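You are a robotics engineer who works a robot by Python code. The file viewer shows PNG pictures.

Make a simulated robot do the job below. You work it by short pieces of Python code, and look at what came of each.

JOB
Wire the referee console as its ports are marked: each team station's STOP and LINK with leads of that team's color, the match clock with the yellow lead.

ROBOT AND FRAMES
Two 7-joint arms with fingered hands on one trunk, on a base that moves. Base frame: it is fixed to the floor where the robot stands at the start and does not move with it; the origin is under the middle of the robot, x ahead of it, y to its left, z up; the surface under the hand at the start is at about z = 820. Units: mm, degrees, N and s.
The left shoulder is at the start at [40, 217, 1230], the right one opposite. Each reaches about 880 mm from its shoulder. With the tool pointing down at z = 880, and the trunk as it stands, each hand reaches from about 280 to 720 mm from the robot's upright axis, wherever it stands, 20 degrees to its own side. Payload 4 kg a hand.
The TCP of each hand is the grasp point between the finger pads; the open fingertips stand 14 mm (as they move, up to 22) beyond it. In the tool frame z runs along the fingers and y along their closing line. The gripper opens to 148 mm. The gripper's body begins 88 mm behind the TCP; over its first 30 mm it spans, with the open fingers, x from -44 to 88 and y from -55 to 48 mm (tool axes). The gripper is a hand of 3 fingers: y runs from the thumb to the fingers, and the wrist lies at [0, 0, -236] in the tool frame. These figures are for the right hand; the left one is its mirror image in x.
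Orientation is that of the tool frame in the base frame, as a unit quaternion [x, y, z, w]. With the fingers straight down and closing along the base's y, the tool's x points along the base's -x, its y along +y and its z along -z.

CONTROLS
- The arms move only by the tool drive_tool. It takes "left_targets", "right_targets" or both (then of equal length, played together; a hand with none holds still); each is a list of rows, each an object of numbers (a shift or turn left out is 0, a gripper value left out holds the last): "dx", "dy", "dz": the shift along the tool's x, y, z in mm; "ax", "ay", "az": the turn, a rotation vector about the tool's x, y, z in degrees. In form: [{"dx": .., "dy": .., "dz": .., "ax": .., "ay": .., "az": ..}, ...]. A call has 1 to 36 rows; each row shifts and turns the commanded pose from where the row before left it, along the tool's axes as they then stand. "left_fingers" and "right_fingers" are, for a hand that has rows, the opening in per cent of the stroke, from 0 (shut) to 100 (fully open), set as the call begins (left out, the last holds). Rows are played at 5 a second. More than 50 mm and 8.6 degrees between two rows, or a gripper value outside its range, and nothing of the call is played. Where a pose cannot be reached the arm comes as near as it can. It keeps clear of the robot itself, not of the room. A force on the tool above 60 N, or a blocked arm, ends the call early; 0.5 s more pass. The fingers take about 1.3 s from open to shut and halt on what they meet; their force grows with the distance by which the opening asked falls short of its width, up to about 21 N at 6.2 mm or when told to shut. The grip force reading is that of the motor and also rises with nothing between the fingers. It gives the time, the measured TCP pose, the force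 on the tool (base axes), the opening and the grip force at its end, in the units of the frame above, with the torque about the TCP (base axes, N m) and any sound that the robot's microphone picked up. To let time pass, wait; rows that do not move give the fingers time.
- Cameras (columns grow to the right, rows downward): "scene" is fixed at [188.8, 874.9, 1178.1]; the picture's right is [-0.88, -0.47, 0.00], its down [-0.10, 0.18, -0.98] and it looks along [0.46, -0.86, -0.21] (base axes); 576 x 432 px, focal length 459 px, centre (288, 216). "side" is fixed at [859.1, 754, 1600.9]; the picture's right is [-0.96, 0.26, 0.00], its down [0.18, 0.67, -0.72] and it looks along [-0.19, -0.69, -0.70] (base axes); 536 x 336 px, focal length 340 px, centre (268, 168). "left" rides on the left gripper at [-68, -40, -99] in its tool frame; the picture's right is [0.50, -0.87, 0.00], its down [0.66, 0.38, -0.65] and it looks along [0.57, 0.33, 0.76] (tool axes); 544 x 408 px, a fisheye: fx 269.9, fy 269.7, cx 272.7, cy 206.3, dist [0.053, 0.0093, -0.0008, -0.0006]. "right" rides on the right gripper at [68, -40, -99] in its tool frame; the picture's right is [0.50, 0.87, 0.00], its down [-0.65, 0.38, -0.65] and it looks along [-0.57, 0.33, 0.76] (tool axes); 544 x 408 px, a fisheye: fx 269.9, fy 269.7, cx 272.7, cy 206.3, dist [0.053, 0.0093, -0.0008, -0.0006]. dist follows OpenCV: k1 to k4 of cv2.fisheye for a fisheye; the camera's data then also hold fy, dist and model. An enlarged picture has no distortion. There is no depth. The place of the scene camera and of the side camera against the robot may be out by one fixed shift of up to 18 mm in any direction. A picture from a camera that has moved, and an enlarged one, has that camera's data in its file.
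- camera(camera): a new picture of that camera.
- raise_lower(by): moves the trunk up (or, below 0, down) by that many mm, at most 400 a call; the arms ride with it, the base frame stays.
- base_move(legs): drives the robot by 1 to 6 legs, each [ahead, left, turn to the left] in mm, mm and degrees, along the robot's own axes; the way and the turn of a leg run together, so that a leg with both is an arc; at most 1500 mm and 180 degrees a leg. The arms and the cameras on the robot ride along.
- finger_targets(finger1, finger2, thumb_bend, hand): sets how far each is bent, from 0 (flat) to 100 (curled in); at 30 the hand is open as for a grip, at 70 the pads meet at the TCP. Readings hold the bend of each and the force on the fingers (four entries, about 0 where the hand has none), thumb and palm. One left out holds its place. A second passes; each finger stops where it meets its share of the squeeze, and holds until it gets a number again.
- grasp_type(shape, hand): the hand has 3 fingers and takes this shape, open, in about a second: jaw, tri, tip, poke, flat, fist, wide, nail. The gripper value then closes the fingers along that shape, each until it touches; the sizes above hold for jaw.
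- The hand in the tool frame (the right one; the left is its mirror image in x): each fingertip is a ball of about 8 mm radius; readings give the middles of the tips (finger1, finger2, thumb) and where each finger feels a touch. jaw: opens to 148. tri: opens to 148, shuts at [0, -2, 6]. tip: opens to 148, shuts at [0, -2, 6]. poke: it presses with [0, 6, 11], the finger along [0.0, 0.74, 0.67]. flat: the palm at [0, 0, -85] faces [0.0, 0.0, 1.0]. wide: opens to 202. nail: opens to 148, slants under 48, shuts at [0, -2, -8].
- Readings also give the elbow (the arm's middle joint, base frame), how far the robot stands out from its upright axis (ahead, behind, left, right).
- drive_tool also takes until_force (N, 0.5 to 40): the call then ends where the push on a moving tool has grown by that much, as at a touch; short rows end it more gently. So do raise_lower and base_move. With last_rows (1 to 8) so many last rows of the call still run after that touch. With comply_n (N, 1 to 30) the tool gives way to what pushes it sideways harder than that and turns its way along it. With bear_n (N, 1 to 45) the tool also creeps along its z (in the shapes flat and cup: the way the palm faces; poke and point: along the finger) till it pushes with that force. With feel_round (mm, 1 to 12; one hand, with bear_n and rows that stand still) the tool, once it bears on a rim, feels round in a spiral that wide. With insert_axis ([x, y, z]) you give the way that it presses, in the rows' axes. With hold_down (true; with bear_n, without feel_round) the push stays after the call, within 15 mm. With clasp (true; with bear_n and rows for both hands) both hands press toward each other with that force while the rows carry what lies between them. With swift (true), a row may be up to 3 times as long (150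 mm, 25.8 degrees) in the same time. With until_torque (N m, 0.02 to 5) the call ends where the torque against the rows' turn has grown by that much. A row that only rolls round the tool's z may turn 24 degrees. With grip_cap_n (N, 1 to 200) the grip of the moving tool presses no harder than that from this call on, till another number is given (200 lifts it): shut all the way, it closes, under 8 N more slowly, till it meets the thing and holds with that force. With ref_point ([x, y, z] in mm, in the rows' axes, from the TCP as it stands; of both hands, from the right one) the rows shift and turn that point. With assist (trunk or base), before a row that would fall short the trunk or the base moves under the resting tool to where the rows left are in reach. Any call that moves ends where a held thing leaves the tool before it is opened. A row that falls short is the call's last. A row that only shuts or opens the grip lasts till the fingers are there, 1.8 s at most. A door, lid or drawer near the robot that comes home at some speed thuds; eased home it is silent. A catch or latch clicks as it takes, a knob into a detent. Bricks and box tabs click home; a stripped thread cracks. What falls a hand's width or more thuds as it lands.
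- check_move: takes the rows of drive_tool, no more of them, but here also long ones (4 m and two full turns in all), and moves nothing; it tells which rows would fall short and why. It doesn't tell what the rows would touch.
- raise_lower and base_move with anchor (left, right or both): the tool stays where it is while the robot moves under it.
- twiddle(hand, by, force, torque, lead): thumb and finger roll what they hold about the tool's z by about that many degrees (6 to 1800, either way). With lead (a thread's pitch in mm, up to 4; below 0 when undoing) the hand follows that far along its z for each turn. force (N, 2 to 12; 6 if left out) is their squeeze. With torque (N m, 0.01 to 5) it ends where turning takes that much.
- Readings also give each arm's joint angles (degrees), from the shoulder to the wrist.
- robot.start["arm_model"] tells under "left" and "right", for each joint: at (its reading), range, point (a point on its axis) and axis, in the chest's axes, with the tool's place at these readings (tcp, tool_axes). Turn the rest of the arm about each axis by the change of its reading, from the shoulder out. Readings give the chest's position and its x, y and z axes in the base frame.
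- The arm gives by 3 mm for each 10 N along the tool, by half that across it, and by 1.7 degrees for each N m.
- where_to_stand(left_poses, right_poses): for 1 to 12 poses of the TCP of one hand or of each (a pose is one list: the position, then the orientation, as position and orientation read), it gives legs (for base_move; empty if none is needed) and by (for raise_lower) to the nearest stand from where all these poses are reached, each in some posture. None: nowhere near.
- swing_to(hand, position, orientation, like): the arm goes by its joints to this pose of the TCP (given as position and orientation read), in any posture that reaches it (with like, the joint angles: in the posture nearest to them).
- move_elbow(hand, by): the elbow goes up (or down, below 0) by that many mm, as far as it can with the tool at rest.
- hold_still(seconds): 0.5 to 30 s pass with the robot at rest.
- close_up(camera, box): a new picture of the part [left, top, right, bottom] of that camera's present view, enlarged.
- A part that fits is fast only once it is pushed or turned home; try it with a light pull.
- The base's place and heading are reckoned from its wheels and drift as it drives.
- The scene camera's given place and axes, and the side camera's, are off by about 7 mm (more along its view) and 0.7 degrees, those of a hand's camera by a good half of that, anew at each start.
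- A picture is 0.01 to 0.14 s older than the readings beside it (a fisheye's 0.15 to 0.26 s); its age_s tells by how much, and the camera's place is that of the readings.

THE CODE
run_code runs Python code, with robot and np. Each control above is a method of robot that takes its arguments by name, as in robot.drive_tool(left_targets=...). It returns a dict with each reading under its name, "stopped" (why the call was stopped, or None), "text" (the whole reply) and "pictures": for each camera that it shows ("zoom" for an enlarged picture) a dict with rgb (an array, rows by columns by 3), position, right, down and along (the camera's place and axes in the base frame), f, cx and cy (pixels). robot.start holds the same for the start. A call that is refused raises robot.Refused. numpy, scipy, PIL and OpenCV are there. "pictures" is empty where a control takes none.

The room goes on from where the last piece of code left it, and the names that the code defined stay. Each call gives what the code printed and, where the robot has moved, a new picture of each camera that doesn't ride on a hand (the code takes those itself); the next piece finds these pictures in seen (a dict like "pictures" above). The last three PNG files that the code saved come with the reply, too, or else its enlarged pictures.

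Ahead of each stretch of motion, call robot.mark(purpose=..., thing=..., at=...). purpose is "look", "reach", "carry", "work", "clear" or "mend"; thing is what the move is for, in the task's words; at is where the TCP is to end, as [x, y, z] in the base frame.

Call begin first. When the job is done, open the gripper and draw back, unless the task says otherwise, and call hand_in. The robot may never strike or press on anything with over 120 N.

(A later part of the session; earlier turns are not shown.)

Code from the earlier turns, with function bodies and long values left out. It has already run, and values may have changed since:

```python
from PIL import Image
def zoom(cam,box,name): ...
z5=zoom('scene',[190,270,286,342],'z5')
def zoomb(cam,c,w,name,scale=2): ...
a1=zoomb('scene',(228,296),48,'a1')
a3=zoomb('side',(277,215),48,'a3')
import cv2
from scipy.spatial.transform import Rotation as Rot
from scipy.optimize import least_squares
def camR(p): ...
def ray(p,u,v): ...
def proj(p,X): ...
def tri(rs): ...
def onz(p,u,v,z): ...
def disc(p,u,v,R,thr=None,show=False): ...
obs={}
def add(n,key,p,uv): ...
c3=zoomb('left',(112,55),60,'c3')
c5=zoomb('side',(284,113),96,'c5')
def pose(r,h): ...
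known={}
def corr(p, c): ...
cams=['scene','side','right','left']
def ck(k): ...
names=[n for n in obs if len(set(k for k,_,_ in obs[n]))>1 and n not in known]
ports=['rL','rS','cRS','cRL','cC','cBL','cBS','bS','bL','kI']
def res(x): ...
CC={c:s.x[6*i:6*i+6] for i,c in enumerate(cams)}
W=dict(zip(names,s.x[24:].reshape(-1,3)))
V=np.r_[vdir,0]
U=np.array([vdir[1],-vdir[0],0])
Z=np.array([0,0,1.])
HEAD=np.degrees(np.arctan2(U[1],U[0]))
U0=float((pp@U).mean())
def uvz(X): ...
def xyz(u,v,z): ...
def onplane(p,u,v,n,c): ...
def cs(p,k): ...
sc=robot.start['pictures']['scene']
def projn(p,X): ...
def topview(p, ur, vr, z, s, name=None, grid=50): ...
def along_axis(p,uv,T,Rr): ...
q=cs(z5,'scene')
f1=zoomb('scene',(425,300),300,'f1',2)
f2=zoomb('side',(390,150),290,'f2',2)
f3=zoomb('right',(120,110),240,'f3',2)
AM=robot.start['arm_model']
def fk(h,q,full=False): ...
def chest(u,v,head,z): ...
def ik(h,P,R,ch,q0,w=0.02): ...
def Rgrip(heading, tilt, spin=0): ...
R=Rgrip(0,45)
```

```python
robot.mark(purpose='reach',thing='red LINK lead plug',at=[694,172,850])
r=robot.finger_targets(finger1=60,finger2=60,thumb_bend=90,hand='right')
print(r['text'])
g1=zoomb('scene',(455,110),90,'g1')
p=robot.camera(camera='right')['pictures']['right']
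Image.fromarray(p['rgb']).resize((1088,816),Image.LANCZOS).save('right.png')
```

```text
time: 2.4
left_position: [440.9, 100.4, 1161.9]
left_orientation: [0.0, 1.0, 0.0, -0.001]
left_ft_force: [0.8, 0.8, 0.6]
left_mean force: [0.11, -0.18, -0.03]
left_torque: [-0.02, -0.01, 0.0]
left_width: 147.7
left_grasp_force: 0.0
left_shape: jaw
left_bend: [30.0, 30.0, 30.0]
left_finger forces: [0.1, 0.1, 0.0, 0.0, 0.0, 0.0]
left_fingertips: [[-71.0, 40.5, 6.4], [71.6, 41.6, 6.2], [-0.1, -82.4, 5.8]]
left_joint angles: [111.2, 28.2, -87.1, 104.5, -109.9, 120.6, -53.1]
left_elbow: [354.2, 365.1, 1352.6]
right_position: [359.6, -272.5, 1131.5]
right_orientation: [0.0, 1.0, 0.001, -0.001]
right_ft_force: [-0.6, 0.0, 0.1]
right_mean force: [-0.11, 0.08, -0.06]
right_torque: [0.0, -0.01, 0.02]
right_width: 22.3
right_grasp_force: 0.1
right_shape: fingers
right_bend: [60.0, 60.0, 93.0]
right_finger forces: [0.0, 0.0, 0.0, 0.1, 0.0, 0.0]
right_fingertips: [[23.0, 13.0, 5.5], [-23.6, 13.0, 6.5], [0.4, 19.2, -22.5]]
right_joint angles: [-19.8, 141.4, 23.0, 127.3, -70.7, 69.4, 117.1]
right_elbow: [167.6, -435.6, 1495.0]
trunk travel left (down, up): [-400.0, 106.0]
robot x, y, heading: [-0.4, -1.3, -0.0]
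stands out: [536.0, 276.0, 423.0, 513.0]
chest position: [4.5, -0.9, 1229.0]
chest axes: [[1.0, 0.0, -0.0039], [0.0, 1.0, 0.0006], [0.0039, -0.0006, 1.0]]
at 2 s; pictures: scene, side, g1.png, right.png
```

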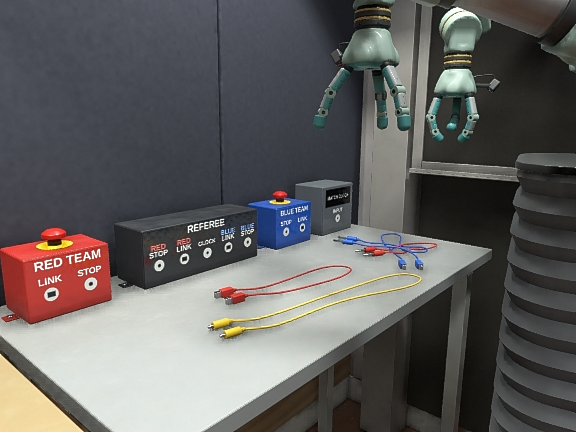

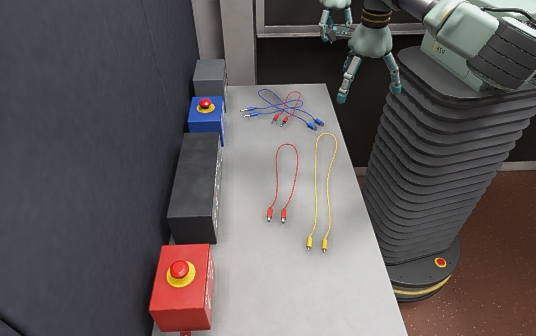

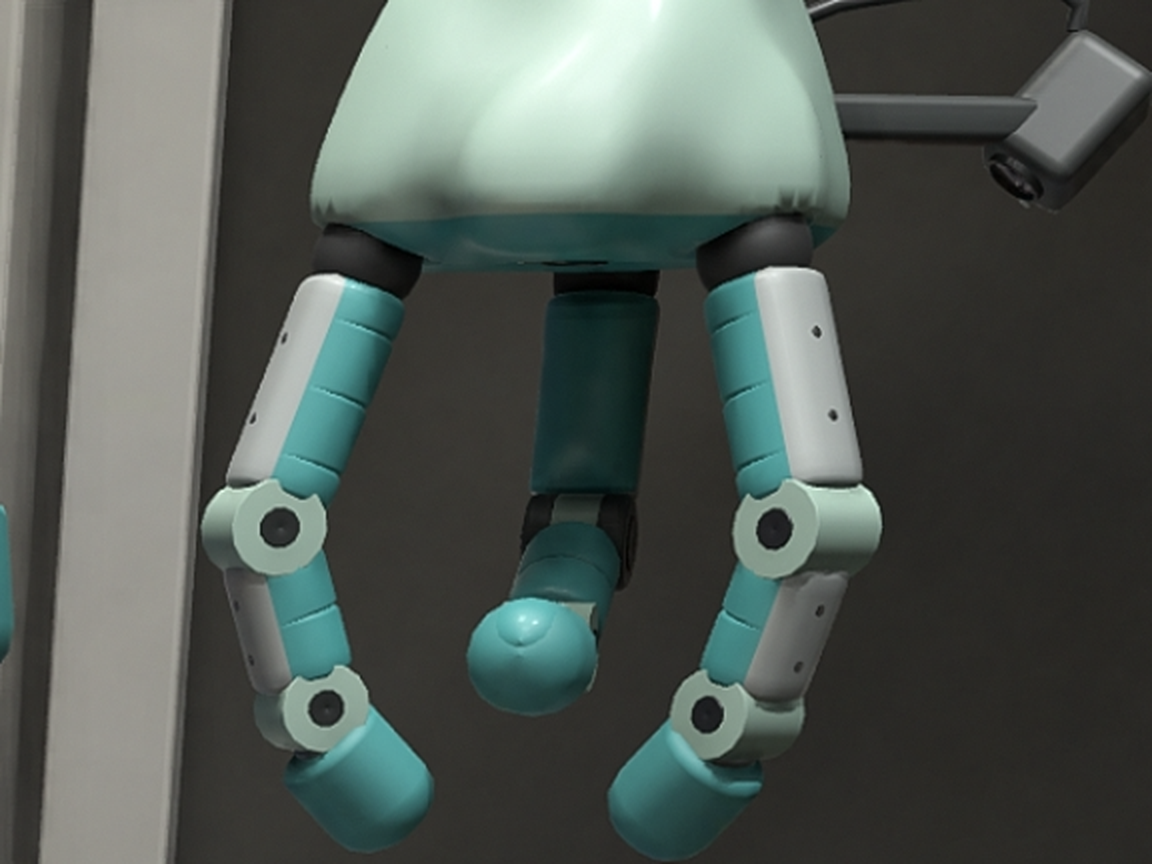

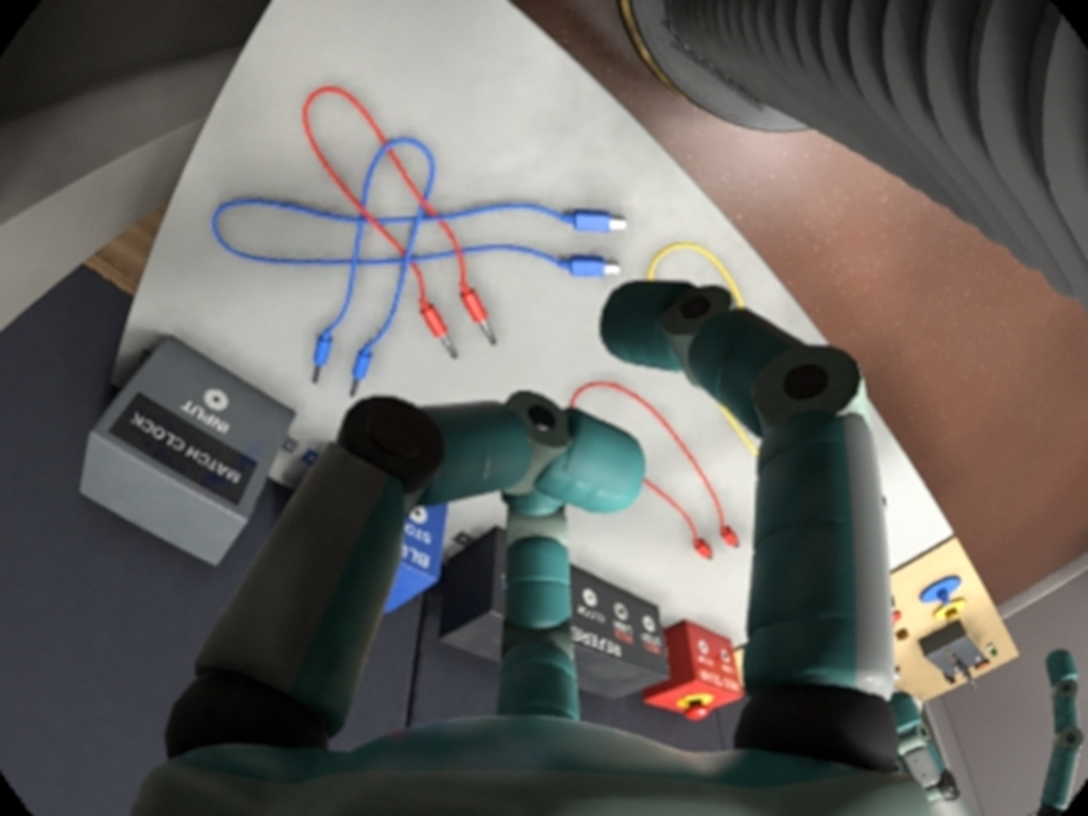

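```python
TILT=40
PIN=np.array([0,8.7,6.])   # pinch centre in the tool frame
def tcp_for(X,R,pin=PIN): return X-R@pin
def hd(d): return np.degrees(np.arctan2(d[1],d[0]))
aRL=W['RL1t']-W['RL1r']; aRL[2]=0; aRL/=np.linalg.norm(aRL)
targets={'pickRL':(W['RL1t']-aRL*30,hd(aRL)),'cRL':(W['cRL']-U*17,HEAD),'rL':(W['rL']-U*17,HEAD),'rS':(W['rS']-U*17,HEAD),'cRS':(W['cRS']-U*17,HEAD)}
q0=r['right_joint angles']
for (u,v,hdg,zc) in [(60,430,0,1229),(60,480,0,1229),(70,430,0,1180),(70,430,8,1229),(70,480,0,1150)]:
    print(u,v,hdg,zc)
    ch=chest(u,v,hdg,zc); q=q0
    for n,(X,h_) in targets.items():
        R=Rgrip(h_,TILT); P=tcp_for(X,R)
        q,e,el=ik('right',P,R,ch,q); print('  ',n,np.round(q),round(e,1),uvz(el))
def P7(P,R): return list(map(float,P))+list(map(float,Rot.from_matrix(R).as_quat()))
ps=[P7(tcp_for(X,Rgrip(h_,TILT)),Rgrip(h_,TILT)) for X,h_ in targets.values()]
w=robot.where_to_stand(right_poses=ps); print(w['text'])
```

```text
60 430 0 1229
   pickRL [ -65.  146.   12.   89. -121.  -32.   43.] 132.4 [ 472.95   97.91 1334.25]
   cRL [ -65.  146.   30.   93. -155.   45.  111.] 167.0 [ 474.24  105.43 1339.22]
   rL [ -65.  146.   50.   91. -152.   71.  108.] 426.1 [ 473.95  112.3  1347.32]
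   rS [ -65.  146.   46.   92. -152.   65.  107.] 355.3 [ 474.14  111.28 1345.75]
   cRS [ -65.  146.   36.   93. -153.   52.  108.] 218.6 [ 474.36  107.81 1341.49]
60 480 0 1229
   pickRL [ -65.  145.    7.   86. -121.  -39.   45.] 122.6 [ 470.14  139.08 1331.54]
   cRL [ -65.  146.   24.   92. -157.   38.  116.] 131.7 [ 473.96  153.05 1337.33]
   rL [ -65.  146.   48.   91. -152.   67.  107.] 375.0 [ 474.09  161.6  1346.22]
   rS [ -65.  146.   43.   92. -152.   61.  107.] 306.4 [ 474.26  160.33 1344.44]
   cRS [ -65.  146.   31.   93. -154.   46.  110.] 177.5 [ 474.28  156.   1339.72]
70 430 0 1180
   pickRL [ -65.  145.   14.   94. -134.  -28.   54.] 54.0 [ 480.41   90.45 1283.55]
   cRL [ -65.  146.   33.   96. -148.   48.  101.] 101.6 [ 484.33  106.82 1291.49]
   rL [ -65.  146.   54.   91. -148.   74.  101.] 387.3 [ 483.66  113.34 1300.13]
   rS [ -65.  146.   51.   93. -147.   69.   99.] 311.9 [ 483.91  112.46 1298.58]
   cRS [ -65.  146.   40.   95. -147.   55.   99.] 161.5 [ 484.34  109.24 1294.09]
70 430 8 1229
   pickRL [ -65.  132.   14.   96. -130.  -23.   41.] 100.5 [ 501.52   78.24 1310.73]
   cRL [ -65.  146.   20.   99. -161.   45.  123.] 92.5 [ 525.39  161.97 1336.08]
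   rL [ -65.  146.   46.   90. -149.   69.  109.] 345.2 [ 524.52  171.86 1345.51]
   rS [ -65.  146.   42.   93. -150.   64.  109.] 274.6 [ 524.85  170.53 1343.7 ]
   cRS [ -65.  146.   28.   98. -156.   52.  116.] 141.0 [ 525.41  165.59 1338.67]
70 480 0 1150
   pickRL [ -63.  144.    4.   94. -131.  -37.   55.] 0.2 [ 473.83  129.02 1258.02]
   cRL [ -65.  146.   29.   98. -145.   43.   98.] 18.9 [ 484.21  155.1  1259.94]
   rL [ -65.  146.   54.   92. -145.   72.   94.] 312.8 [ 483.64  163.39 1270.22]
   rS [ -65.  146.   50.   93. -144.   66.   93.] 235.9 [ 483.93  162.39 1268.46]
   cRS [ -65.  146.   38.   97. -144.   52.   94.] 81.5 [ 484.36  158.41 1263.13]
legs: [[225.0, 525.0, 0.0]]
by: 0.0
at 2 s; pictures: scene, side
```

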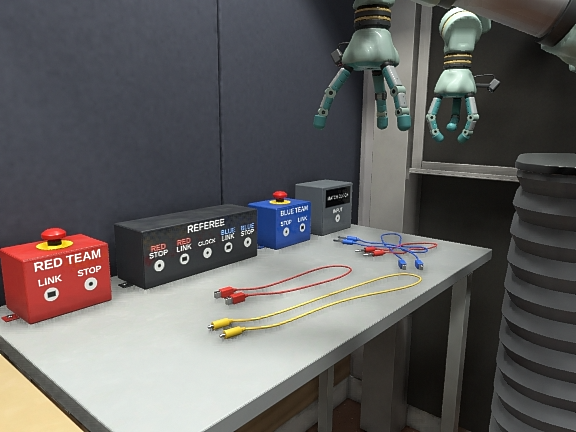

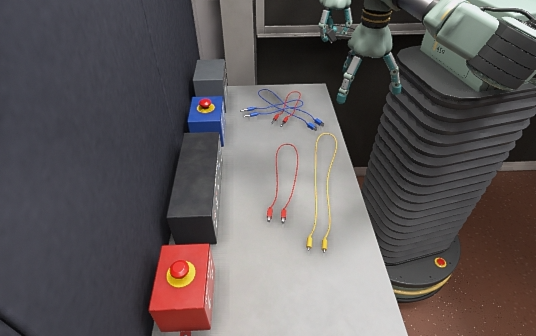

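```python
def ik(h,P,R,ch,q0,iters=120,margin=2,center=0.0):
    c,Rc=ch; Pl=Rc.T@(P-c); Rl=Rc.T@R; rg=np.array(AM[h]['range']); lo=rg[:,0]+margin; hi=rg[:,1]-margin
    q=np.clip(np.array(q0,float),lo,hi)
    for it in range(iters):
        p,r_,pts,axs=fk(h,q,True)
        e=np.r_[Pl-p,200*Rot.from_matrix(Rl@r_.T).as_rotvec()]
        if np.linalg.norm(e)<0.3: break
        J=np.vstack([np.cross(axs,p-pts).T,200*axs.T]); act=np.ones(7)
        for k in range(4):
            Ja=J*act
            dq=np.degrees(Ja.T@np.linalg.solve(Ja@Ja.T+60*np.eye(6),e))
            bad=((q<=lo+1e-6)&(dq<0))|((q>=hi-1e-6)&(dq>0))
            if not bad.any(): break
            act[bad]=0
        m=np.abs(dq).max()
        if m>15: dq*=15/m
        if m<0.005: break
        q=np.clip(q+dq,lo,hi)
    return q,float(np.linalg.norm(e)),c+Rc@pts[3]
rng=np.random.default_rng(0)
def allik(h,P,R,ch,n=40):
    rg=np.array(AM[h]['range']); out=[]
    for i in range(n):
        q,e,el=ik(h,P,R,ch,rng.uniform(rg[:,0],rg[:,1]),60)
        if e<1: out.append((min((q-rg[:,0]).min(),(rg[:,1]-q).min()),q,el))
    return sorted(out,key=lambda t:-t[0])
ch=chest(70,480,0,1229)
for n in ['pickRL','cRL','rL']:
    X,h_=targets[n]; R=Rgrip(h_,TILT); P=tcp_for(X,R)
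    print(n)
    for m,q,el in allik('right',P,R,ch)[:10]: print('  ',round(m),np.round(q),uvz(el))
```

```text
pickRL
   57 [  35.   53.  -43.   86. -107.   72.  -77.] [ 369.36   39.92 1050.48]
   39 [  27.   44.  -22.   86. -125.   90.  -84.] [ 353.9    71.45 1000.67]
   38 [ 54.  59. -75.  86. 123. -54. 134.] [ 394.34   25.28 1112.53]
   34 [  25.   41.  -17.   86. -130.   95.  -87.] [350.79  83.78 987.6 ]
   24 [ 29.  47. -28.  86. 109. -84. 148.] [ 358.     59.76 1015.55]
   12 [  73.  -11.  105.   86.   -4. -133.   81.] [ 484.88  397.68 1118.87]
   11 [  69.  -12.   99.   86.    6. -140.   89.] [ 476.07  400.5  1098.22]
   10 [  63.  -13.   89.   86.   26. -153.  106.] [ 460.92  399.67 1065.65]
   7 [  29.    9.   28.   86.  103. -155.  165.] [363.85 254.39 928.71]
   5 [  94.   51. -142.   86.  -18.   29. -108.] [ 454.89   65.31 1223.72]
cRL
   52 [ 72.  47. -94.  92.  54. -68. -83.] [ 462.58   96.06 1143.27]
   35 [  30.   12.   -2.   92.   34.  -99. -136.] [373.15 251.96 935.53]
   11 [  96.   38. -136.   92.   51.  -50.  -62.] [ 496.29  140.89 1240.96]
   9 [ 37. -14.  32.  92. 135.  94. -49.] [371.36 399.2  958.75]
   8 [  91.   41. -127.   92. -156.   54.   83.] [ 489.48  125.08 1219.87]
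   5 [  83.   45. -113.   92. -159.   61.   73.] [ 478.52  108.18 1187.57]
   5 [  99.   35. -142.   92.   49.  -47.  -58.] [ 500.59  153.98 1254.8 ]
   5 [ 31.  19. -11.  92. 159.  98.  -7.] [380.57 211.97 947.61]
   4 [ 40. -19.  41.  92. 132.  90. -55.] [376.46 427.69 977.68]
   3 [  78.   46. -104.   92. -161.   64.   66.] [ 471.19  101.08 1166.79]
rL
   29 [ 74.   6. -95.  62.  61. -80. -73.] [ 501.59  346.99 1126.88]
   29 [ 66.   6. -78.  62.  51. -87. -80.] [ 486.5   346.14 1085.35]
   28 [  79.    5. -106.   62.   65.  -74.  -70.] [ 506.8   353.03 1151.57]
   26 [ 58.   3. -62.  62.  42. -91. -88.] [ 467.48  355.55 1051.86]
   25 [ 57.   2. -59.  62.  39. -92. -90.] [ 462.34  359.06 1044.68]
   23 [ 54.   0. -52.  62.  34. -93. -94.] [ 451.66  367.76 1031.82]
   19 [  50.   -4.  -40.   62.   26.  -93. -102.] [ 433.31  385.43 1014.84]
   17 [  84.    3. -117.   62. -147.   68.   76.] [ 509.14  364.   1177.46]
   16 [ 49.  -5. -38.  62. 148.  93.  21.] [ 429.34  389.61 1011.92]
   15 [  47.   -8.  -31.   62.   18.  -92. -108.] [ 417.98  402.68 1005.18]
at 2 s; pictures: none, as the robot has not moved
```

```python
def ikc(h,P,R,ch,q0,steps=6,gain=1.0):
    # ik with a drift toward the middle of the ranges
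    rg=np.array(AM[h]['range']); q,e,el=ik(h,P,R,ch,q0)
    for s_ in range(steps):
        p,r_,pts,axs=fk(h,q,True); J=np.vstack([np.cross(axs,p-pts).T,200*axs.T]); n=np.linalg.svd(J)[2][-1]
        def cost(q): return np.sum(1/np.maximum(q-rg[:,0],.5)+1/np.maximum(rg[:,1]-q,.5))
        best=min([0,2,-2],key=lambda t:cost(q+t*n*gain))
        if best==0: break
        q,e,el=ik(h,P,R,ch,q+best*n*gain)
    return q,e,el
def trace(A,B,ch,q,n=10,show=True,tilt=None):
    tilt=TILT if tilt is None else tilt
    for t in np.linspace(0,1,n+1):
        X=A[0]*(1-t)+B[0]*t+Z*60*np.sin(np.pi*t); h_=A[1]*(1-t)+B[1]*t
        R=Rgrip(h_,tilt); q,e,el=ikc('right',tcp_for(X,R),R,ch,q)
        if show and round(t*n)%2==0: print('  ',round(t,1),np.round(q),round(e,1),np.round(uvz(el)))
    return q
for q in ([35,53,-43,86,-107,72,-77],[54,59,-75,86,123,-54,134]):
    print('branch'); qq=trace(targets['pickRL'],targets['cRL'],ch,q); trace(targets['pickRL'],targets['rL'],ch,q)
```

```text
branch
   0.0 [  39.   55.  -51.   86. -101.   67.  -75.] 0.2 [ 375.   34. 1067.]
   0.2 [  51.   61.  -66.   95. -103.   52.  -44.] 0.2 [ 383.   14. 1115.]
   0.4 [  58.   62.  -71.  101. -120.   50.  -11.] 0.1 [ 391.   13. 1135.]
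   0.6 [  65.   60.  -80.  102. -139.   53.   19.] 0.1 [ 410.   26. 1149.]
   0.8 [  75.   54.  -96.  100. -153.   57.   47.] 0.2 [ 441.   56. 1167.]
   1.0 [  82.   45. -112.   92. -159.   61.   71.] 0.2 [ 477.  106. 1183.]
   0.0 [  39.   55.  -51.   86. -101.   67.  -75.] 0.2 [ 375.   34. 1067.]
   0.2 [  53.   56.  -68.   97. -112.   53.  -33.] 0.2 [ 406.   41. 1103.]
   0.4 [  68.   50.  -84.  102. -135.   52.   11.] 0.2 [ 450.   79. 1138.]
   0.6 [  79.   38.  -99.   99. -151.   59.   44.] 0.2 [ 494.  149. 1170.]
   0.8 [  86.   21. -113.   86. -154.   64.   69.] 0.0 [ 521.  252. 1198.]
   1.0 [  85.    2. -121.   62. -143.   65.   79.] 0.3 [ 509.  369. 1187.]
branch
   0.0 [ 48.  58. -66.  86. 120. -58. 137.] 0.2 [ 387.   27. 1096.]
   0.2 [ 66.  63. -88.  95. 108. -41. 159.] 0.2 [ 398.   13. 1154.]
   0.4 [ 106.   53. -145.   97.  112.   -9.  170.] 9.7 [ 444.   55. 1274.]
   0.6 [ 106.   50. -145.   92.  124.   -8.  170.] 38.2 [ 454.   68. 1274.]
   0.8 [ 101.   47. -145.   84.  136.   -3.  170.] 63.9 [ 469.   89. 1258.]
   1.0 [  93.   41. -145.   97.  162.   52.  126.] 61.6 [ 487.  121. 1222.]
   0.0 [ 48.  58. -66.  86. 120. -58. 137.] 0.2 [ 387.   27. 1096.]
   0.2 [  86.   55. -116.   97.  103.  -25.  168.] 0.1 [ 444.   52. 1200.]
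   0.4 [ 104.   37. -145.   94.  122.   -4.  170.] 27.1 [ 492.  141. 1283.]
   0.6 [ 103.   28. -145.   85.  140.   -3.  170.] 58.9 [ 511.  199. 1281.]
   0.8 [  98.   19. -145.   75.  155.    2.  170.] 87.7 [ 522.  257. 1254.]
   1.0 [  90.   11. -145.   68.  162.   17.  170.] 115.2 [ 521.  308. 1207.]
at 2 s; pictures: none, as the robot has not moved
```

```python
def axis_of(n):
    a=W[n+'t']-W[n+'r']; a[2]=0; return a/np.linalg.norm(a)
for n,b in [('RS1',47),('RS2',47),('BS1',47),('BS2',47),('BL1',30),('BL2',30),('Y1',26),('Y2',26),('RL1',30),('RL2',30)]:
    a=axis_of(n); targets[n]=(W[n+'t']-a*b,hd(a))
for n in ports: targets[n]=(W[n]-U*17,HEAD)
for st in [(70,320,0,1229),(70,360,0,1229),(70,320,0,1300)]:
    ch=chest(*st); print(st)
    X,h_=targets['RS2']; R=Rgrip(h_,TILT)
    q,e,el=ikc('right',tcp_for(X,R),R,ch,[35,53,-43,86,-107,72,-77],30)
    trace(targets['RS2'],targets['cRS'],ch,q)
    for n in ['cRL','cC','cBL','cBS','bS','bL','kI','RL1','BL1','BS1']:
        X,h_=targets[n]; R=Rgrip(h_,TILT); qq,e,el=ikc('right',tcp_for(X,R),R,ch,[60,50,-80,90,-140,60,40],30); print('    ',n,np.round(qq),round(e,1),np.round(uvz(el)))
```

```text
(70, 320, 0, 1229)
   0.0 [  12.   86.  -50.   77.  -46.   53. -114.] 0.0 [ 265. -229. 1186.]
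   0.2 [ 23.  86. -52. 100. -76.  33. -54.] 0.0 [ 271. -228. 1194.]
   0.4 [  37.   75.  -54.  112. -130.   48.    3.] 0.1 [ 317. -200. 1146.]
   0.6 [  58.   58.  -73.  113. -157.   68.   31.] 0.1 [ 405. -129. 1123.]
   0.8 [  87.   35. -115.  100. -160.   66.   72.] 0.0 [ 503.    2. 1205.]
   1.0 [  88.   10. -124.   73. -146.   64.   84.] 0.0 [ 520.  160. 1204.]
     cRL [  91.   19. -127.   81. -150.   62.   88.] 0.0 [ 523.  104. 1217.]
     cC [  92.   27. -129.   87. -153.   59.   89.] 0.0 [ 517.   49. 1224.]
     cBL [  92.   37. -128.   91. -156.   56.   85.] 0.0 [ 501.   -8. 1221.]
     cBS [  89.   46. -124.   92. -157.   53.   79.] 0.2 [ 475.  -62. 1212.]
     bS [  68.   65.  -91.   86. -147.   47.   46.] 0.2 [ 393. -153. 1160.]
     bL [  58.   68.  -77.   79. -135.   42.   29.] 0.0 [ 367. -171. 1151.]
     kI [ 53.  65. -63.  39. -86.  43. -39.] 0.0 [ 372. -162. 1135.]
     RL1 [  60.   43.  -81.   88. -104.   49.  -45.] 0.0 [ 452.  -46. 1089.]
     BL1 [  32.   80.  -63.   75.  -90.  102. -167.] 0.2 [ 291. -216. 1164.]
     BS1 [ 27.  77. -53.  66. -71.  31. -48.] 0.1 [ 297. -210. 1146.]
(70, 360, 0, 1229)
   0.0 [   9.   84.  -45.   66.  -48.   63. -121.] 0.0 [ 266. -187. 1174.]
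   0.2 [ 21.  88. -52.  94. -62.  35. -71.] 0.1 [ 266. -190. 1204.]
   0.4 [  34.   79.  -52.  109. -119.   42.   -5.] 0.3 [ 300. -172. 1163.]
   0.6 [  55.   63.  -70.  112. -152.   63.   28.] 0.1 [ 383. -113. 1132.]
   0.8 [  86.   42. -112.  102. -161.   64.   68.] 0.0 [ 488.    5. 1200.]
   1.0 [  89.   16. -124.   79. -150.   64.   85.] 0.1 [ 522.  160. 1207.]
     cRL [  92.   24. -128.   85. -152.   60.   89.] 0.0 [ 520.  109. 1222.]
     cC [  92.   33. -129.   90. -155.   57.   87.] 0.0 [ 508.   54. 1224.]
     cBL [  90.   43. -125.   92. -157.   55.   81.] 0.0 [ 485.   -3. 1216.]
     cBS [  86.   52. -117.   92. -156.   52.   71.] 0.1 [ 453.  -54. 1199.]
     bS [  61.   67.  -81.   82. -141.   45.   35.] 0.0 [ 375. -125. 1151.]
     bL [  54.   69.  -71.   73. -125.   40.   17.] 0.0 [ 357. -137. 1147.]
     kI [ 61.  54. -44.   5. -94.  56. -72.] 10.2 [ 399.  -96. 1125.]
     RL1 [  57.   47.  -78.   89. -101.   50.  -52.] 0.2 [ 436.  -33. 1090.]
     BL1 [  34.   82.  -67.   71.  -90.  103. -170.] 11.6 [ 288. -179. 1173.]
     BS1 [ 27.  75. -50.  55. -65.  39. -64.] 0.3 [ 303. -164. 1135.]
(70, 320, 0, 1300)
   0.0 [   6.   74.  -39.   65.  -56.   58. -117.] 0.1 [ 267. -211. 1185.]
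   0.2 [ 21.  79. -56.  92. -71.  28. -63.] 0.2 [ 284. -216. 1220.]
   0.4 [  27.   69.  -50.  105. -134.   42.    2.] 0.3 [ 314. -187. 1173.]
   0.6 [  53.   56.  -78.  106. -162.   57.   38.] 0.2 [ 404. -118. 1170.]
   0.8 [  91.   25. -137.   92. -162.   50.   98.] 3.2 [ 519.   61. 1288.]
   1.0 [  80.    7. -126.   63. -149.   58.   88.] 0.1 [ 509.  178. 1221.]
     cRL [  83.   15. -130.   72. -153.   55.   94.] 0.1 [ 518.  125. 1238.]
     cC [  85.   23. -134.   79. -157.   52.   98.] 0.1 [ 517.   76. 1252.]
     cBL [  86.   31. -135.   82. -160.   48.   99.] 0.0 [ 508.   25. 1258.]
     cBS [  83.   41. -128.   84. -162.   46.   91.] 0.6 [ 485.  -35. 1247.]
     bS [  56.   59.  -84.   77. -151.   40.   49.] 0.1 [ 395. -134. 1185.]
     bL [  49.   62.  -73.   70. -136.   34.   30.] 0.2 [ 374. -151. 1179.]
     kI [ 49.  53. -47.  16. -84.  44. -62.] 5.7 [ 426.  -90. 1165.]
     RL1 [ 53.  38. -81.  78. -99.  43. -54.] 0.2 [ 444.  -25. 1124.]
     BL1 [  29.   73.  -64.   65.  -90.   98. -170.] 2.4 [ 307. -197. 1189.]
     BS1 [ 25.  68. -52.  53. -62.  31. -63.] 0.1 [ 313. -184. 1165.]
at 2 s; pictures: none, as the robot has not moved
```

```python
def facepatch(q,C,half=18,s=12):
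    g=(np.arange(2*half*s)+.5)/s-half
    X=C-g[None,:,None]*V-g[:,None,None]*Z
    mx,my=projn(q,X)
    return cv2.remap(np.ascontiguousarray(q['rgb']),(mx-.5).astype(np.float32),(my-.5).astype(np.float32),cv2.INTER_CUBIC)
def finddisc(q,C,half=24,s=10,Rd=11.0):
    im=facepatch(q,C,half,s); g=cv2.GaussianBlur(im.min(2).astype(np.float32),(0,0),1.0)
    # coarse: ring template
    n=int(15*s); yy,xx=np.mgrid[-n:n+1,-n:n+1]/s; rr=np.hypot(xx,yy)
    T=((rr>8.3)&(rr<10.5))/((rr>8.3)&(rr<10.5)).sum()-((rr>11.7)&(rr<14))/((rr>11.7)&(rr<14)).sum()
    m=cv2.filter2D(g,-1,T.astype(np.float32),borderType=cv2.BORDER_REPLICATE)
    j,i=np.unravel_index(m.argmax(),m.shape); c=np.array([i,j],float); con=m.max()
    if con<25: return None,im,0
    from scipy.ndimage import map_coordinates
    for it in range(2):
        pts=[]
        for a in np.linspace(0,2*np.pi,90,endpoint=False):
            t=np.arange(8.5,13.5,0.05)*s; pr=map_coordinates(g,[c[1]+t*np.sin(a),c[0]+t*np.cos(a)],order=1)
            hi,lo=pr[:15].mean(),pr[-15:].mean()
            if hi-lo<0.6*con: continue
            k=np.argmax(pr<(hi+lo)/2); pts.append(c+t[k]*np.array([np.cos(a),np.sin(a)]))
        pts=np.array(pts)
        if len(pts)<30: return None,im,0
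        f=least_squares(lambda x:np.r_[np.linalg.norm(pts-x[:2],axis=1)-x[2],0.5*(x[2]-Rd*s)],np.r_[c,Rd*s],loss='cauchy',f_scale=1.5); c=f.x[:2]
    inl=(np.abs(f.fun[:-1])<3).sum()
    d=(c+.5)/s-half
    return C-d[0]*V-d[1]*Z,im,(int(inl),round(f.x[2]/s,2))
def closeat(cam,pfull,X,wmm=70,minw=None):
    # enlarged picture round the world point X; pfull is the corrected full picture
    uv=proj(pfull,X); d=np.linalg.norm(X-pfull['position']); H,Wd=pfull['rgb'].shape[:2]
    w=max(wmm/d*pfull['f'],minw or Wd/6); h=w if cam in('left','right') else w*H/Wd
    if not(0<uv[0]<Wd and 0<uv[1]<H): return None
    w=min(w,Wd); h=min(h,H)
    l=float(np.clip(uv[0]-w/2,0,Wd-w)); t=float(np.clip(uv[1]-h/2,0,H-h))
    return robot.close_up(camera=cam,box=[l,t,l+w,t+h])['pictures']['zoom']
# port observations: (camera, stand, raw picture data, name, pixel)
PO=[]; STAND=0; BASE={0:np.array([-0.4,-1.3,0.])}; DR={0:np.zeros(3)}
def drift(p,st,d=None):
    d=DR[st] if d is None else d; q=dict(p); Rz=Rot.from_euler('z',d[2],degrees=True).as_matrix(); b=np.r_[BASE[st][:2],0]
    q['position']=Rz@(p['position']-b)+b+np.r_[d[:2],0]
    for k in('right','down','along'): q[k]=Rz@p[k]
    return q
def wcam(p,cam,st=None):
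    q=corr(p,CC[cam])
    return drift(q,STAND if st is None else st) if cam in('left','right') else q
def strip(p): return {k:v for k,v in p.items() if k!='rgb'}
VIEW=0
def seeports(cam,names_=None,sheet='ports',half=24):
    global VIEW
    VIEW+=1
    pf=wcam(robot.camera(camera=cam)['pictures'][cam],cam); ims=[]; got=[]
    for n in names_ or ports:
        p=closeat(cam,pf,W[n],70)
        if p is None: continue
        q=wcam(p,cam); X,im,info=finddisc(q,W[n],half)
        ok=X is not None and info[0]>=60
        if ok: PO.append((cam,STAND,strip(p),n,proj(q,X),VIEW)); got.append((n,np.round(uvz(X-W[n])[1:],2).tolist(),info))
        im=cv2.resize(im,(160,160),interpolation=cv2.INTER_AREA); cv2.putText(im,n+('' if ok else ' x'),(2,12),0,0.45,(0,255,0),1); ims.append(im)
    print(cam,got)
    if sheet and ims: Image.fromarray(np.hstack(ims)).save(sheet+'.png')
seeports('scene',sheet='ps'); seeports('right',sheet='pr')
```

```text
scene [('rL', [-0.05, -0.05], (90, np.float64(12.1))), ('rS', [-0.19, 0.01], (90, np.float64(12.06))), ('cRS', [-0.14, -0.04], (90, np.float64(12.1))), ('cRL', [-0.13, -0.05], (90, np.float64(12.07))), ('cC', [-0.1, -0.04], (90, np.float64(12.08))), ('cBL', [-0.15, -0.15], (90, np.float64(12.06))), ('cBS', [-0.14, -0.15], (90, np.float64(12.09))), ('bS', [-0.08, -0.02], (90, np.float64(12.12))), ('bL', [-0.09, -0.02], (90, np.float64(12.1))), ('kI', [-0.17, -0.16], (90, np.float64(12.09)))]
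right [('rL', [-0.32, 0.4], (89, np.float64(12.02))), ('rS', [-0.73, 0.55], (90, np.float64(12.0))), ('cRS', [-0.64, 0.58], (90, np.float64(12.13))), ('cRL', [-0.52, 0.76], (90, np.float64(12.13))), ('cC', [-0.74, 0.71], (90, np.float64(12.1))), ('kI', [0.13, 1.11], (90, np.float64(12.06)))]
at 2 s; pictures: ps.png, pr.png
```

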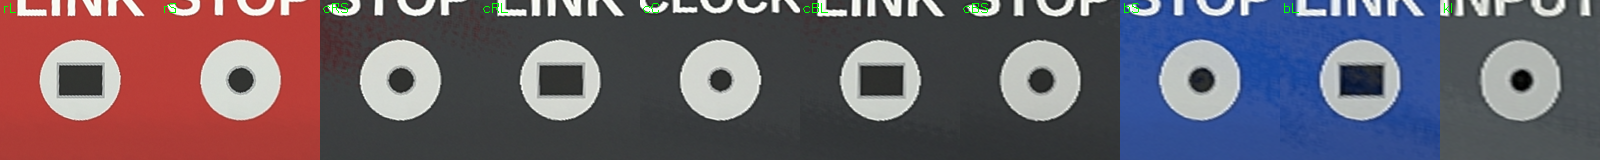

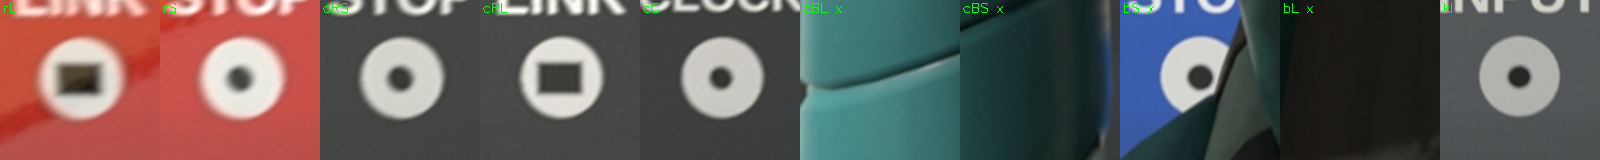

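```python
robot.mark(purpose='reach',thing='red STOP lead plug',at=[525,-232,829])
r=robot.base_move(legs=[[139,298,0]])
def brief(r,h='right'):
    P,R=pose(r,h)
    print('t',r['time'],'stop',r['stopped'],'P',P,'uvz',uvz(P),'F',r[h+'_ft_force'],'T',r[h+'_torque'],'q',np.round(r[h+'_joint angles']),'base',r['robot x, y, heading'])
    print('   bend',r[h+'_bend'],'ff',r[h+'_finger forces'],'tips',r[h+'_fingertips'],'grip',r[h+'_grasp_force'])
    std=('time','left_','right_','trunk travel','robot x','stands out','chest','at ')
    for l in r['text'].split('\n'):
        if not l.startswith(std) or ('touch' in l): print('   >',l)
brief(r)
STAND=1; BASE[1]=np.array(r['robot x, y, heading']); DR[1]=np.zeros(3)
seeports('right',sheet='pr',half=34)
```

```text
t 5.4 stop None P [ 506.1   42.8 1131.2] uvz [ 484.32  152.99 1131.2 ] F [0.3, -0.1, -0.1] T [0.04, 0.01, 0.03] q [-20. 141.  23. 127. -71.  69. 117.] base [143.8, 308.9, 1.0]
   bend [60.0, 60.0, 92.0] ff [0.1, 0.0, 0.0, 0.0, 0.1, 0.1] tips [[23.0, 13.0, 5.5], [-23.6, 13.0, 6.5], [0.4, 21.2, -21.1]] grip 0.1
right [('rL', [10.88, -0.69], (90, np.float64(12.12))), ('rS', [10.57, -0.67], (90, np.float64(12.08))), ('cBS', [11.17, -1.29], (90, np.float64(12.08))), ('bS', [11.57, -1.26], (90, np.float64(12.13))), ('bL', [11.78, -1.31], (90, np.float64(12.13)))]
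at 5 s; pictures: scene, side, pr.png
```

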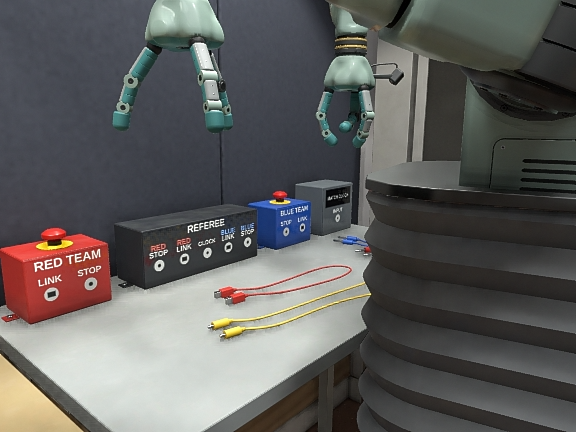

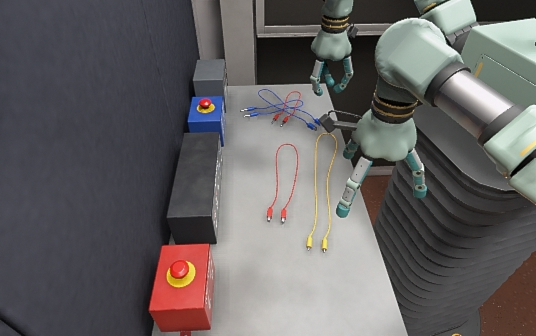

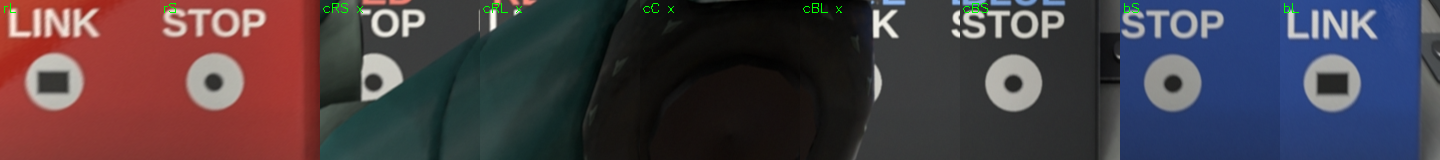

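```python
import inspect
def finddisc(q,C,half=24,s=10,Rd=12.05):
    from scipy.ndimage import map_coordinates
    im=facepatch(q,C,half,s); g=cv2.GaussianBlur(im.min(2).astype(np.float32),(0,0),1.0)
    n=int(16*s); yy,xx=np.mgrid[-n:n+1,-n:n+1]/s; rr=np.hypot(xx,yy)
    A=(rr>9.3)&(rr<11.5); B=(rr>12.6)&(rr<15)
    m=cv2.filter2D(g,-1,(A/A.sum()-B/B.sum()).astype(np.float32),borderType=cv2.BORDER_REPLICATE)
    j,i=np.unravel_index(m.argmax(),m.shape); c=np.array([i,j],float); con=m.max()
    if con<20: return None,im,0
    for it in range(2):
        pts=[]
        for a in np.linspace(0,2*np.pi,90,endpoint=False):
            t=np.arange(9.5,14.5,0.04)*s; pr=map_coordinates(g,[c[1]+t*np.sin(a),c[0]+t*np.cos(a)],order=1)
            hi,lo=pr[:18].mean(),pr[-18:].mean()
            if hi-lo<0.6*con: continue
            k=np.argmax(pr<(hi+lo)/2); pts.append(c+t[k]*np.array([np.cos(a),np.sin(a)]))
        pts=np.array(pts)
        if len(pts)<30: return None,im,0
        f=least_squares(lambda x:np.r_[np.linalg.norm(pts-x[:2],axis=1)-x[2],0.5*(x[2]-Rd*s)],np.r_[c,Rd*s],loss='cauchy',f_scale=1.5); c=f.x[:2]
    inl=(np.abs(f.fun[:-1])<3).sum(); d=(c+.5)/s-half
    return C-d[0]*V-d[1]*Z,im,(int(inl),round(float(f.x[2]/s),2))
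# general fit: all sightings as (camera, stand, picture data, name, pixel, view, sigma)
SO=[(ck(k),0,strip(p),n,uv,{'scene':-1,'side':-2,'right0':-3,'left0':-4}[k],(0.2 if n in ports else 1.5 if n in known else 0.7)) for n in obs for k,p,uv in obs[n] if (n in names or n in known)]
from scipy.sparse import lil_matrix
def refit(verbose=True):
    global CC,U,V,U0,HEAD
    O=SO+[o+(0.12,) for o in PO]
    nm=sorted(set(o[3] for o in O if o[3] not in known)); sts=[s_ for s_ in DR if s_>0]
    vs=sorted(set(o[5] for o in O if o[0] in('left','right')))
    x0=np.r_[np.concatenate([CC[c] for c in cams]),np.array([DR[s_] for s_ in sts]).ravel(),np.array([W[n] for n in nm]).ravel(),np.zeros(6*len(vs))]
    i1=24; i2=i1+3*len(sts); i3=i2+3*len(nm)
    pos=np.array([o[2]['position'] for o in O],float); Rr=np.array([camR(o[2]) for o in O]); sig=np.array([o[6] for o in O])
    dirs=np.array([camR(o[2]).T@ray(o[2],*o[4])[1] for o in O]); ci=np.array([cams.index(o[0]) for o in O])
    hand=np.array([o[0] in('left','right') for o in O]); si=np.array([sts.index(o[1])+1 if(h_ and o[1]>0) else 0 for o,h_ in zip(O,hand)])
    vi=np.array([vs.index(o[5])+1 if h_ else 0 for o,h_ in zip(O,hand)])
    b=np.array([np.r_[BASE[o[1]][:2],0] for o in O]); ni=np.array([nm.index(o[3]) if o[3] in nm else len(nm)+list(known).index(o[3]) for o in O]); KX=np.array(list(known.values()))
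    pi_=[nm.index(n) for n in ports]
    def res(x):
        C=x[:24].reshape(4,6)[ci]+np.vstack([np.zeros(6),x[i3:].reshape(-1,6)])[vi]; D=np.vstack([np.zeros(3),x[i1:i2].reshape(-1,3)])[si]; X=np.vstack([x[i2:i3].reshape(-1,3),KX])
        p=pos+np.einsum('nij,nj->ni',Rr,C[:,:3]); d=np.einsum('nij,nj->ni',Rr,Rot.from_rotvec(np.radians(C[:,3:])).apply(dirs))
        Rz=Rot.from_rotvec(np.radians(D[:,2:3])*Z); p=Rz.apply(p-b)+b+D*[1,1,0]; d=Rz.apply(d)
        e=np.cross(X[ni]-p,d)/sig[:,None]
        Cc=x[:24].reshape(4,6)/np.array([[12]*3+[.6]*3]*2+[[3]*3+[.35]*3]*2)
        Pp=X[pi_]; dv=Pp[0]-Pp[-1]; nn=np.array([dv[1],-dv[0],0])/np.hypot(*dv[:2])
        return np.r_[e.ravel(),Cc.ravel(),(x[i1:i2].reshape(-1,3)/[25,25,2]).ravel(),(x[i3:].reshape(-1,6)/[.4,.4,.4,.06,.06,.06]).ravel(),(Pp[:,2]-Pp[:,2].mean())/.05,(Pp@nn-(Pp@nn).mean())/.05]
    s=least_squares(res,x0,loss='soft_l1',f_scale=2); x=s.x
    CC={c:x[6*i:6*i+6] for i,c in enumerate(cams)}
    for i,s_ in enumerate(sts): DR[s_]=x[i1+3*i:i1+3*i+3]
    for i,n in enumerate(nm): W[n]=x[i2+3*i:i2+3*i+3]
    pp=np.array([W[n] for n in ports]); dv=pp[0]-pp[-1]; dv[2]=0; V=dv/np.linalg.norm(dv); U=np.array([V[1],-V[0],0]); HEAD=hd(U); U0=float((pp@U).mean())
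    global VD
    VD={v:x[i3+6*i:i3+6*i+6] for i,v in enumerate(vs)}
    if verbose:
        print('rms',np.sqrt(np.mean(s.fun**2)).round(2),'right',CC['right'],'scene',CC['scene'],'side',CC['side']); print('drift',DR[STAND],'U0',round(U0,2),'head',round(HEAD,2),'portz',pp[:,2].mean().round(2),'last view',VD[vs[-1]])
refit()
def w2b(X,R=None):
    d=DR[STAND]; Rz=Rot.from_euler('z',d[2],degrees=True).as_matrix(); b=np.r_[BASE[STAND][:2],0]
    P=Rz.T@(X-b-np.r_[d[:2],0])+b
    return P if R is None else (P,Rz.T@R)
def b2w(P,R=None):
    d=DR[STAND]; Rz=Rot.from_euler('z',d[2],degrees=True).as_matrix(); b=np.r_[BASE[STAND][:2],0]
    X=Rz@(P-b)+b+np.r_[d[:2],0]
    return X if R is None else (X,Rz@R)
def chnow(r): return np.array(r['chest position']),np.array(r['chest axes']).T
for n in ['RS1t','RS2t','RS2r']: print(n,W[n])
a=axis_of('RS2'); X=W['RS2t']-a*47; R=Rgrip(hd(a),TILT); P,Rb=w2b(tcp_for(X+Z*70,R),R)
qg,e,el=ikc('right',P,Rb,chnow(r),[12,86,-50,77,-46,53,-114],30); print(qg,e,uvz(el))
c,Rc=chnow(r)
for t in np.linspace(0,1,9):
    q=np.array(r['right_joint angles'])*(1-t)+qg*t; p,Rt,pts,_=fk('right',q,True); print(np.round(uvz(c+Rc@p)),np.round(uvz(c+Rc@pts[3])),np.round(uvz(c+Rc@pts[5])))
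```

```text
rms 0.41 right [ 4.03 -0.54 -0.93 -0.02  0.26  0.3 ] scene [ 6.54 12.94  2.88 -0.05  0.11 -0.59] side [ 1.06  2.95  3.47  0.12 -0.    0.04]
drift [ -2.84 -10.57   0.03] U0 783.7 head -12.66 portz 864.33 last view [-0.    0.22 -0.26 -0.01 -0.04 -0.04]
RS1t [ 573.57 -235.95  826.7 ]
RS2t [ 542.85 -211.04  826.98]
RS2r [ 499.91 -262.1   828.65]
[  26.95   95.36  -63.08   83.97  -43.04   54.55 -110.49] 0.294717248428326 [ 255.4  -221.66 1242.85]
[ 480.  152. 1134.] [ 334.  -51. 1496.] [ 479.  152. 1370.]
[ 508.  111. 1140.] [ 310.  -90. 1481.] [ 501.   83. 1373.]
[ 530.   65. 1136.] [ 288. -125. 1458.] [ 514.   10. 1365.]
[ 546.   19. 1122.] [ 269. -156. 1430.] [ 517.  -60. 1343.]
[ 555.  -25. 1097.] [ 255. -181. 1396.] [ 513. -123. 1307.]
[ 560.  -62. 1061.] [ 246. -200. 1359.] [ 506. -175. 1261.]
[ 561.  -90. 1015.] [ 243. -214. 1320.] [ 498. -214. 1206.]
[ 559. -108.  962.] [ 246. -221. 1281.] [ 491. -238. 1147.]
[ 556. -115.  907.] [ 255. -222. 1243.] [ 486. -250. 1088.]
at 5 s; pictures: none, as the robot has not moved
```

```python
TILT=35
def quat(R): return list(map(float,Rot.from_matrix(R).as_quat()))
r=robot.finger_targets(finger1=63,finger2=63,thumb_bend=100,hand='right'); brief(r)
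a=axis_of('RS2'); X=W['RS2t']-a*50; R=Rgrip(hd(a),TILT); P,Rb=w2b(tcp_for(X+Z*55,R),R)
qg,e,el=ikc('right',P,Rb,chnow(r),qg,30); print(qg,e,uvz(el))
r=robot.swing_to(hand='right',position=list(map(float,P)),orientation=quat(Rb),like=list(map(float,qg))); brief(r); print(P,uvz(np.array(r['right_elbow'])))
seeports('right',sheet=None)
def hand(name='right'):
    p=robot.camera(camera='right')['pictures']['right']
    Image.fromarray(p['rgb']).resize((1088,816),Image.LANCZOS).save(name+'.png'); return p
pf=hand()
def zoomat(cam,X,wmm,name,scale=2):
    pf=wcam(robot.camera(camera=cam)['pictures'][cam],cam)
    p=closeat(cam,pf,X,wmm,minw=20)
    im=Image.fromarray(p['rgb']); im=im.resize((im.width*scale,im.height*scale),Image.LANCZOS)
    if name: im.save(name+'.png')
    q=dict(p); q['f']*=scale; q['cx']*=scale; q['cy']*=scale; q['rgb']=np.array(im); return q
h1=zoomat('right',X,150,'h1'); h2=zoomat('side',X+Z*40,260,'h2')
```

```text
t 6.2 stop None P [ 506.5   43.2 1131.1] uvz [ 484.72  153.15 1131.1 ] F [0.0, 0.5, 0.9] T [-0.02, 0.01, 0.0] q [-20. 141.  23. 127. -71.  69. 117.] base [143.7, 308.8, 1.0]
   bend [63.0, 63.0, 100.0] ff [0.1, 0.1, 0.0, 0.0, 0.1, 0.1] tips [[17.4, 11.1, 5.9], [-18.1, 11.2, 5.7], [0.1, 28.7, -38.4]] grip 0.0
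[  24.22   94.39  -59.4    85.13  -51.65   52.8  -102.47] 0.015824825639335332 [ 259.74 -220.1  1238.58]
t 11.6 stop None P [ 515.1 -237.8  892.5] uvz [ 554.69 -119.13  892.5 ] F [-0.3, 0.3, -0.1] T [0.0, 0.01, 0.0] q [  20.   95.  -57.   86.  -50.   52. -104.] base [143.7, 308.8, 1.0]
   bend [63.0, 63.0, 100.0] ff [0.0, 0.0, 0.0, 0.1, 0.0, 0.0] tips [[17.4, 11.1, 5.9], [-18.1, 11.2, 5.7], [-0.6, 28.2, -38.1]] grip 0.1
[ 515.57 -236.13  891.89] [ 256.81 -219.76 1246.5 ]
right [('rS', [3.6, -3.28], (70, 12.23))]
at 12 s; pictures: scene, side, right.png, h1.png, h2.png
```

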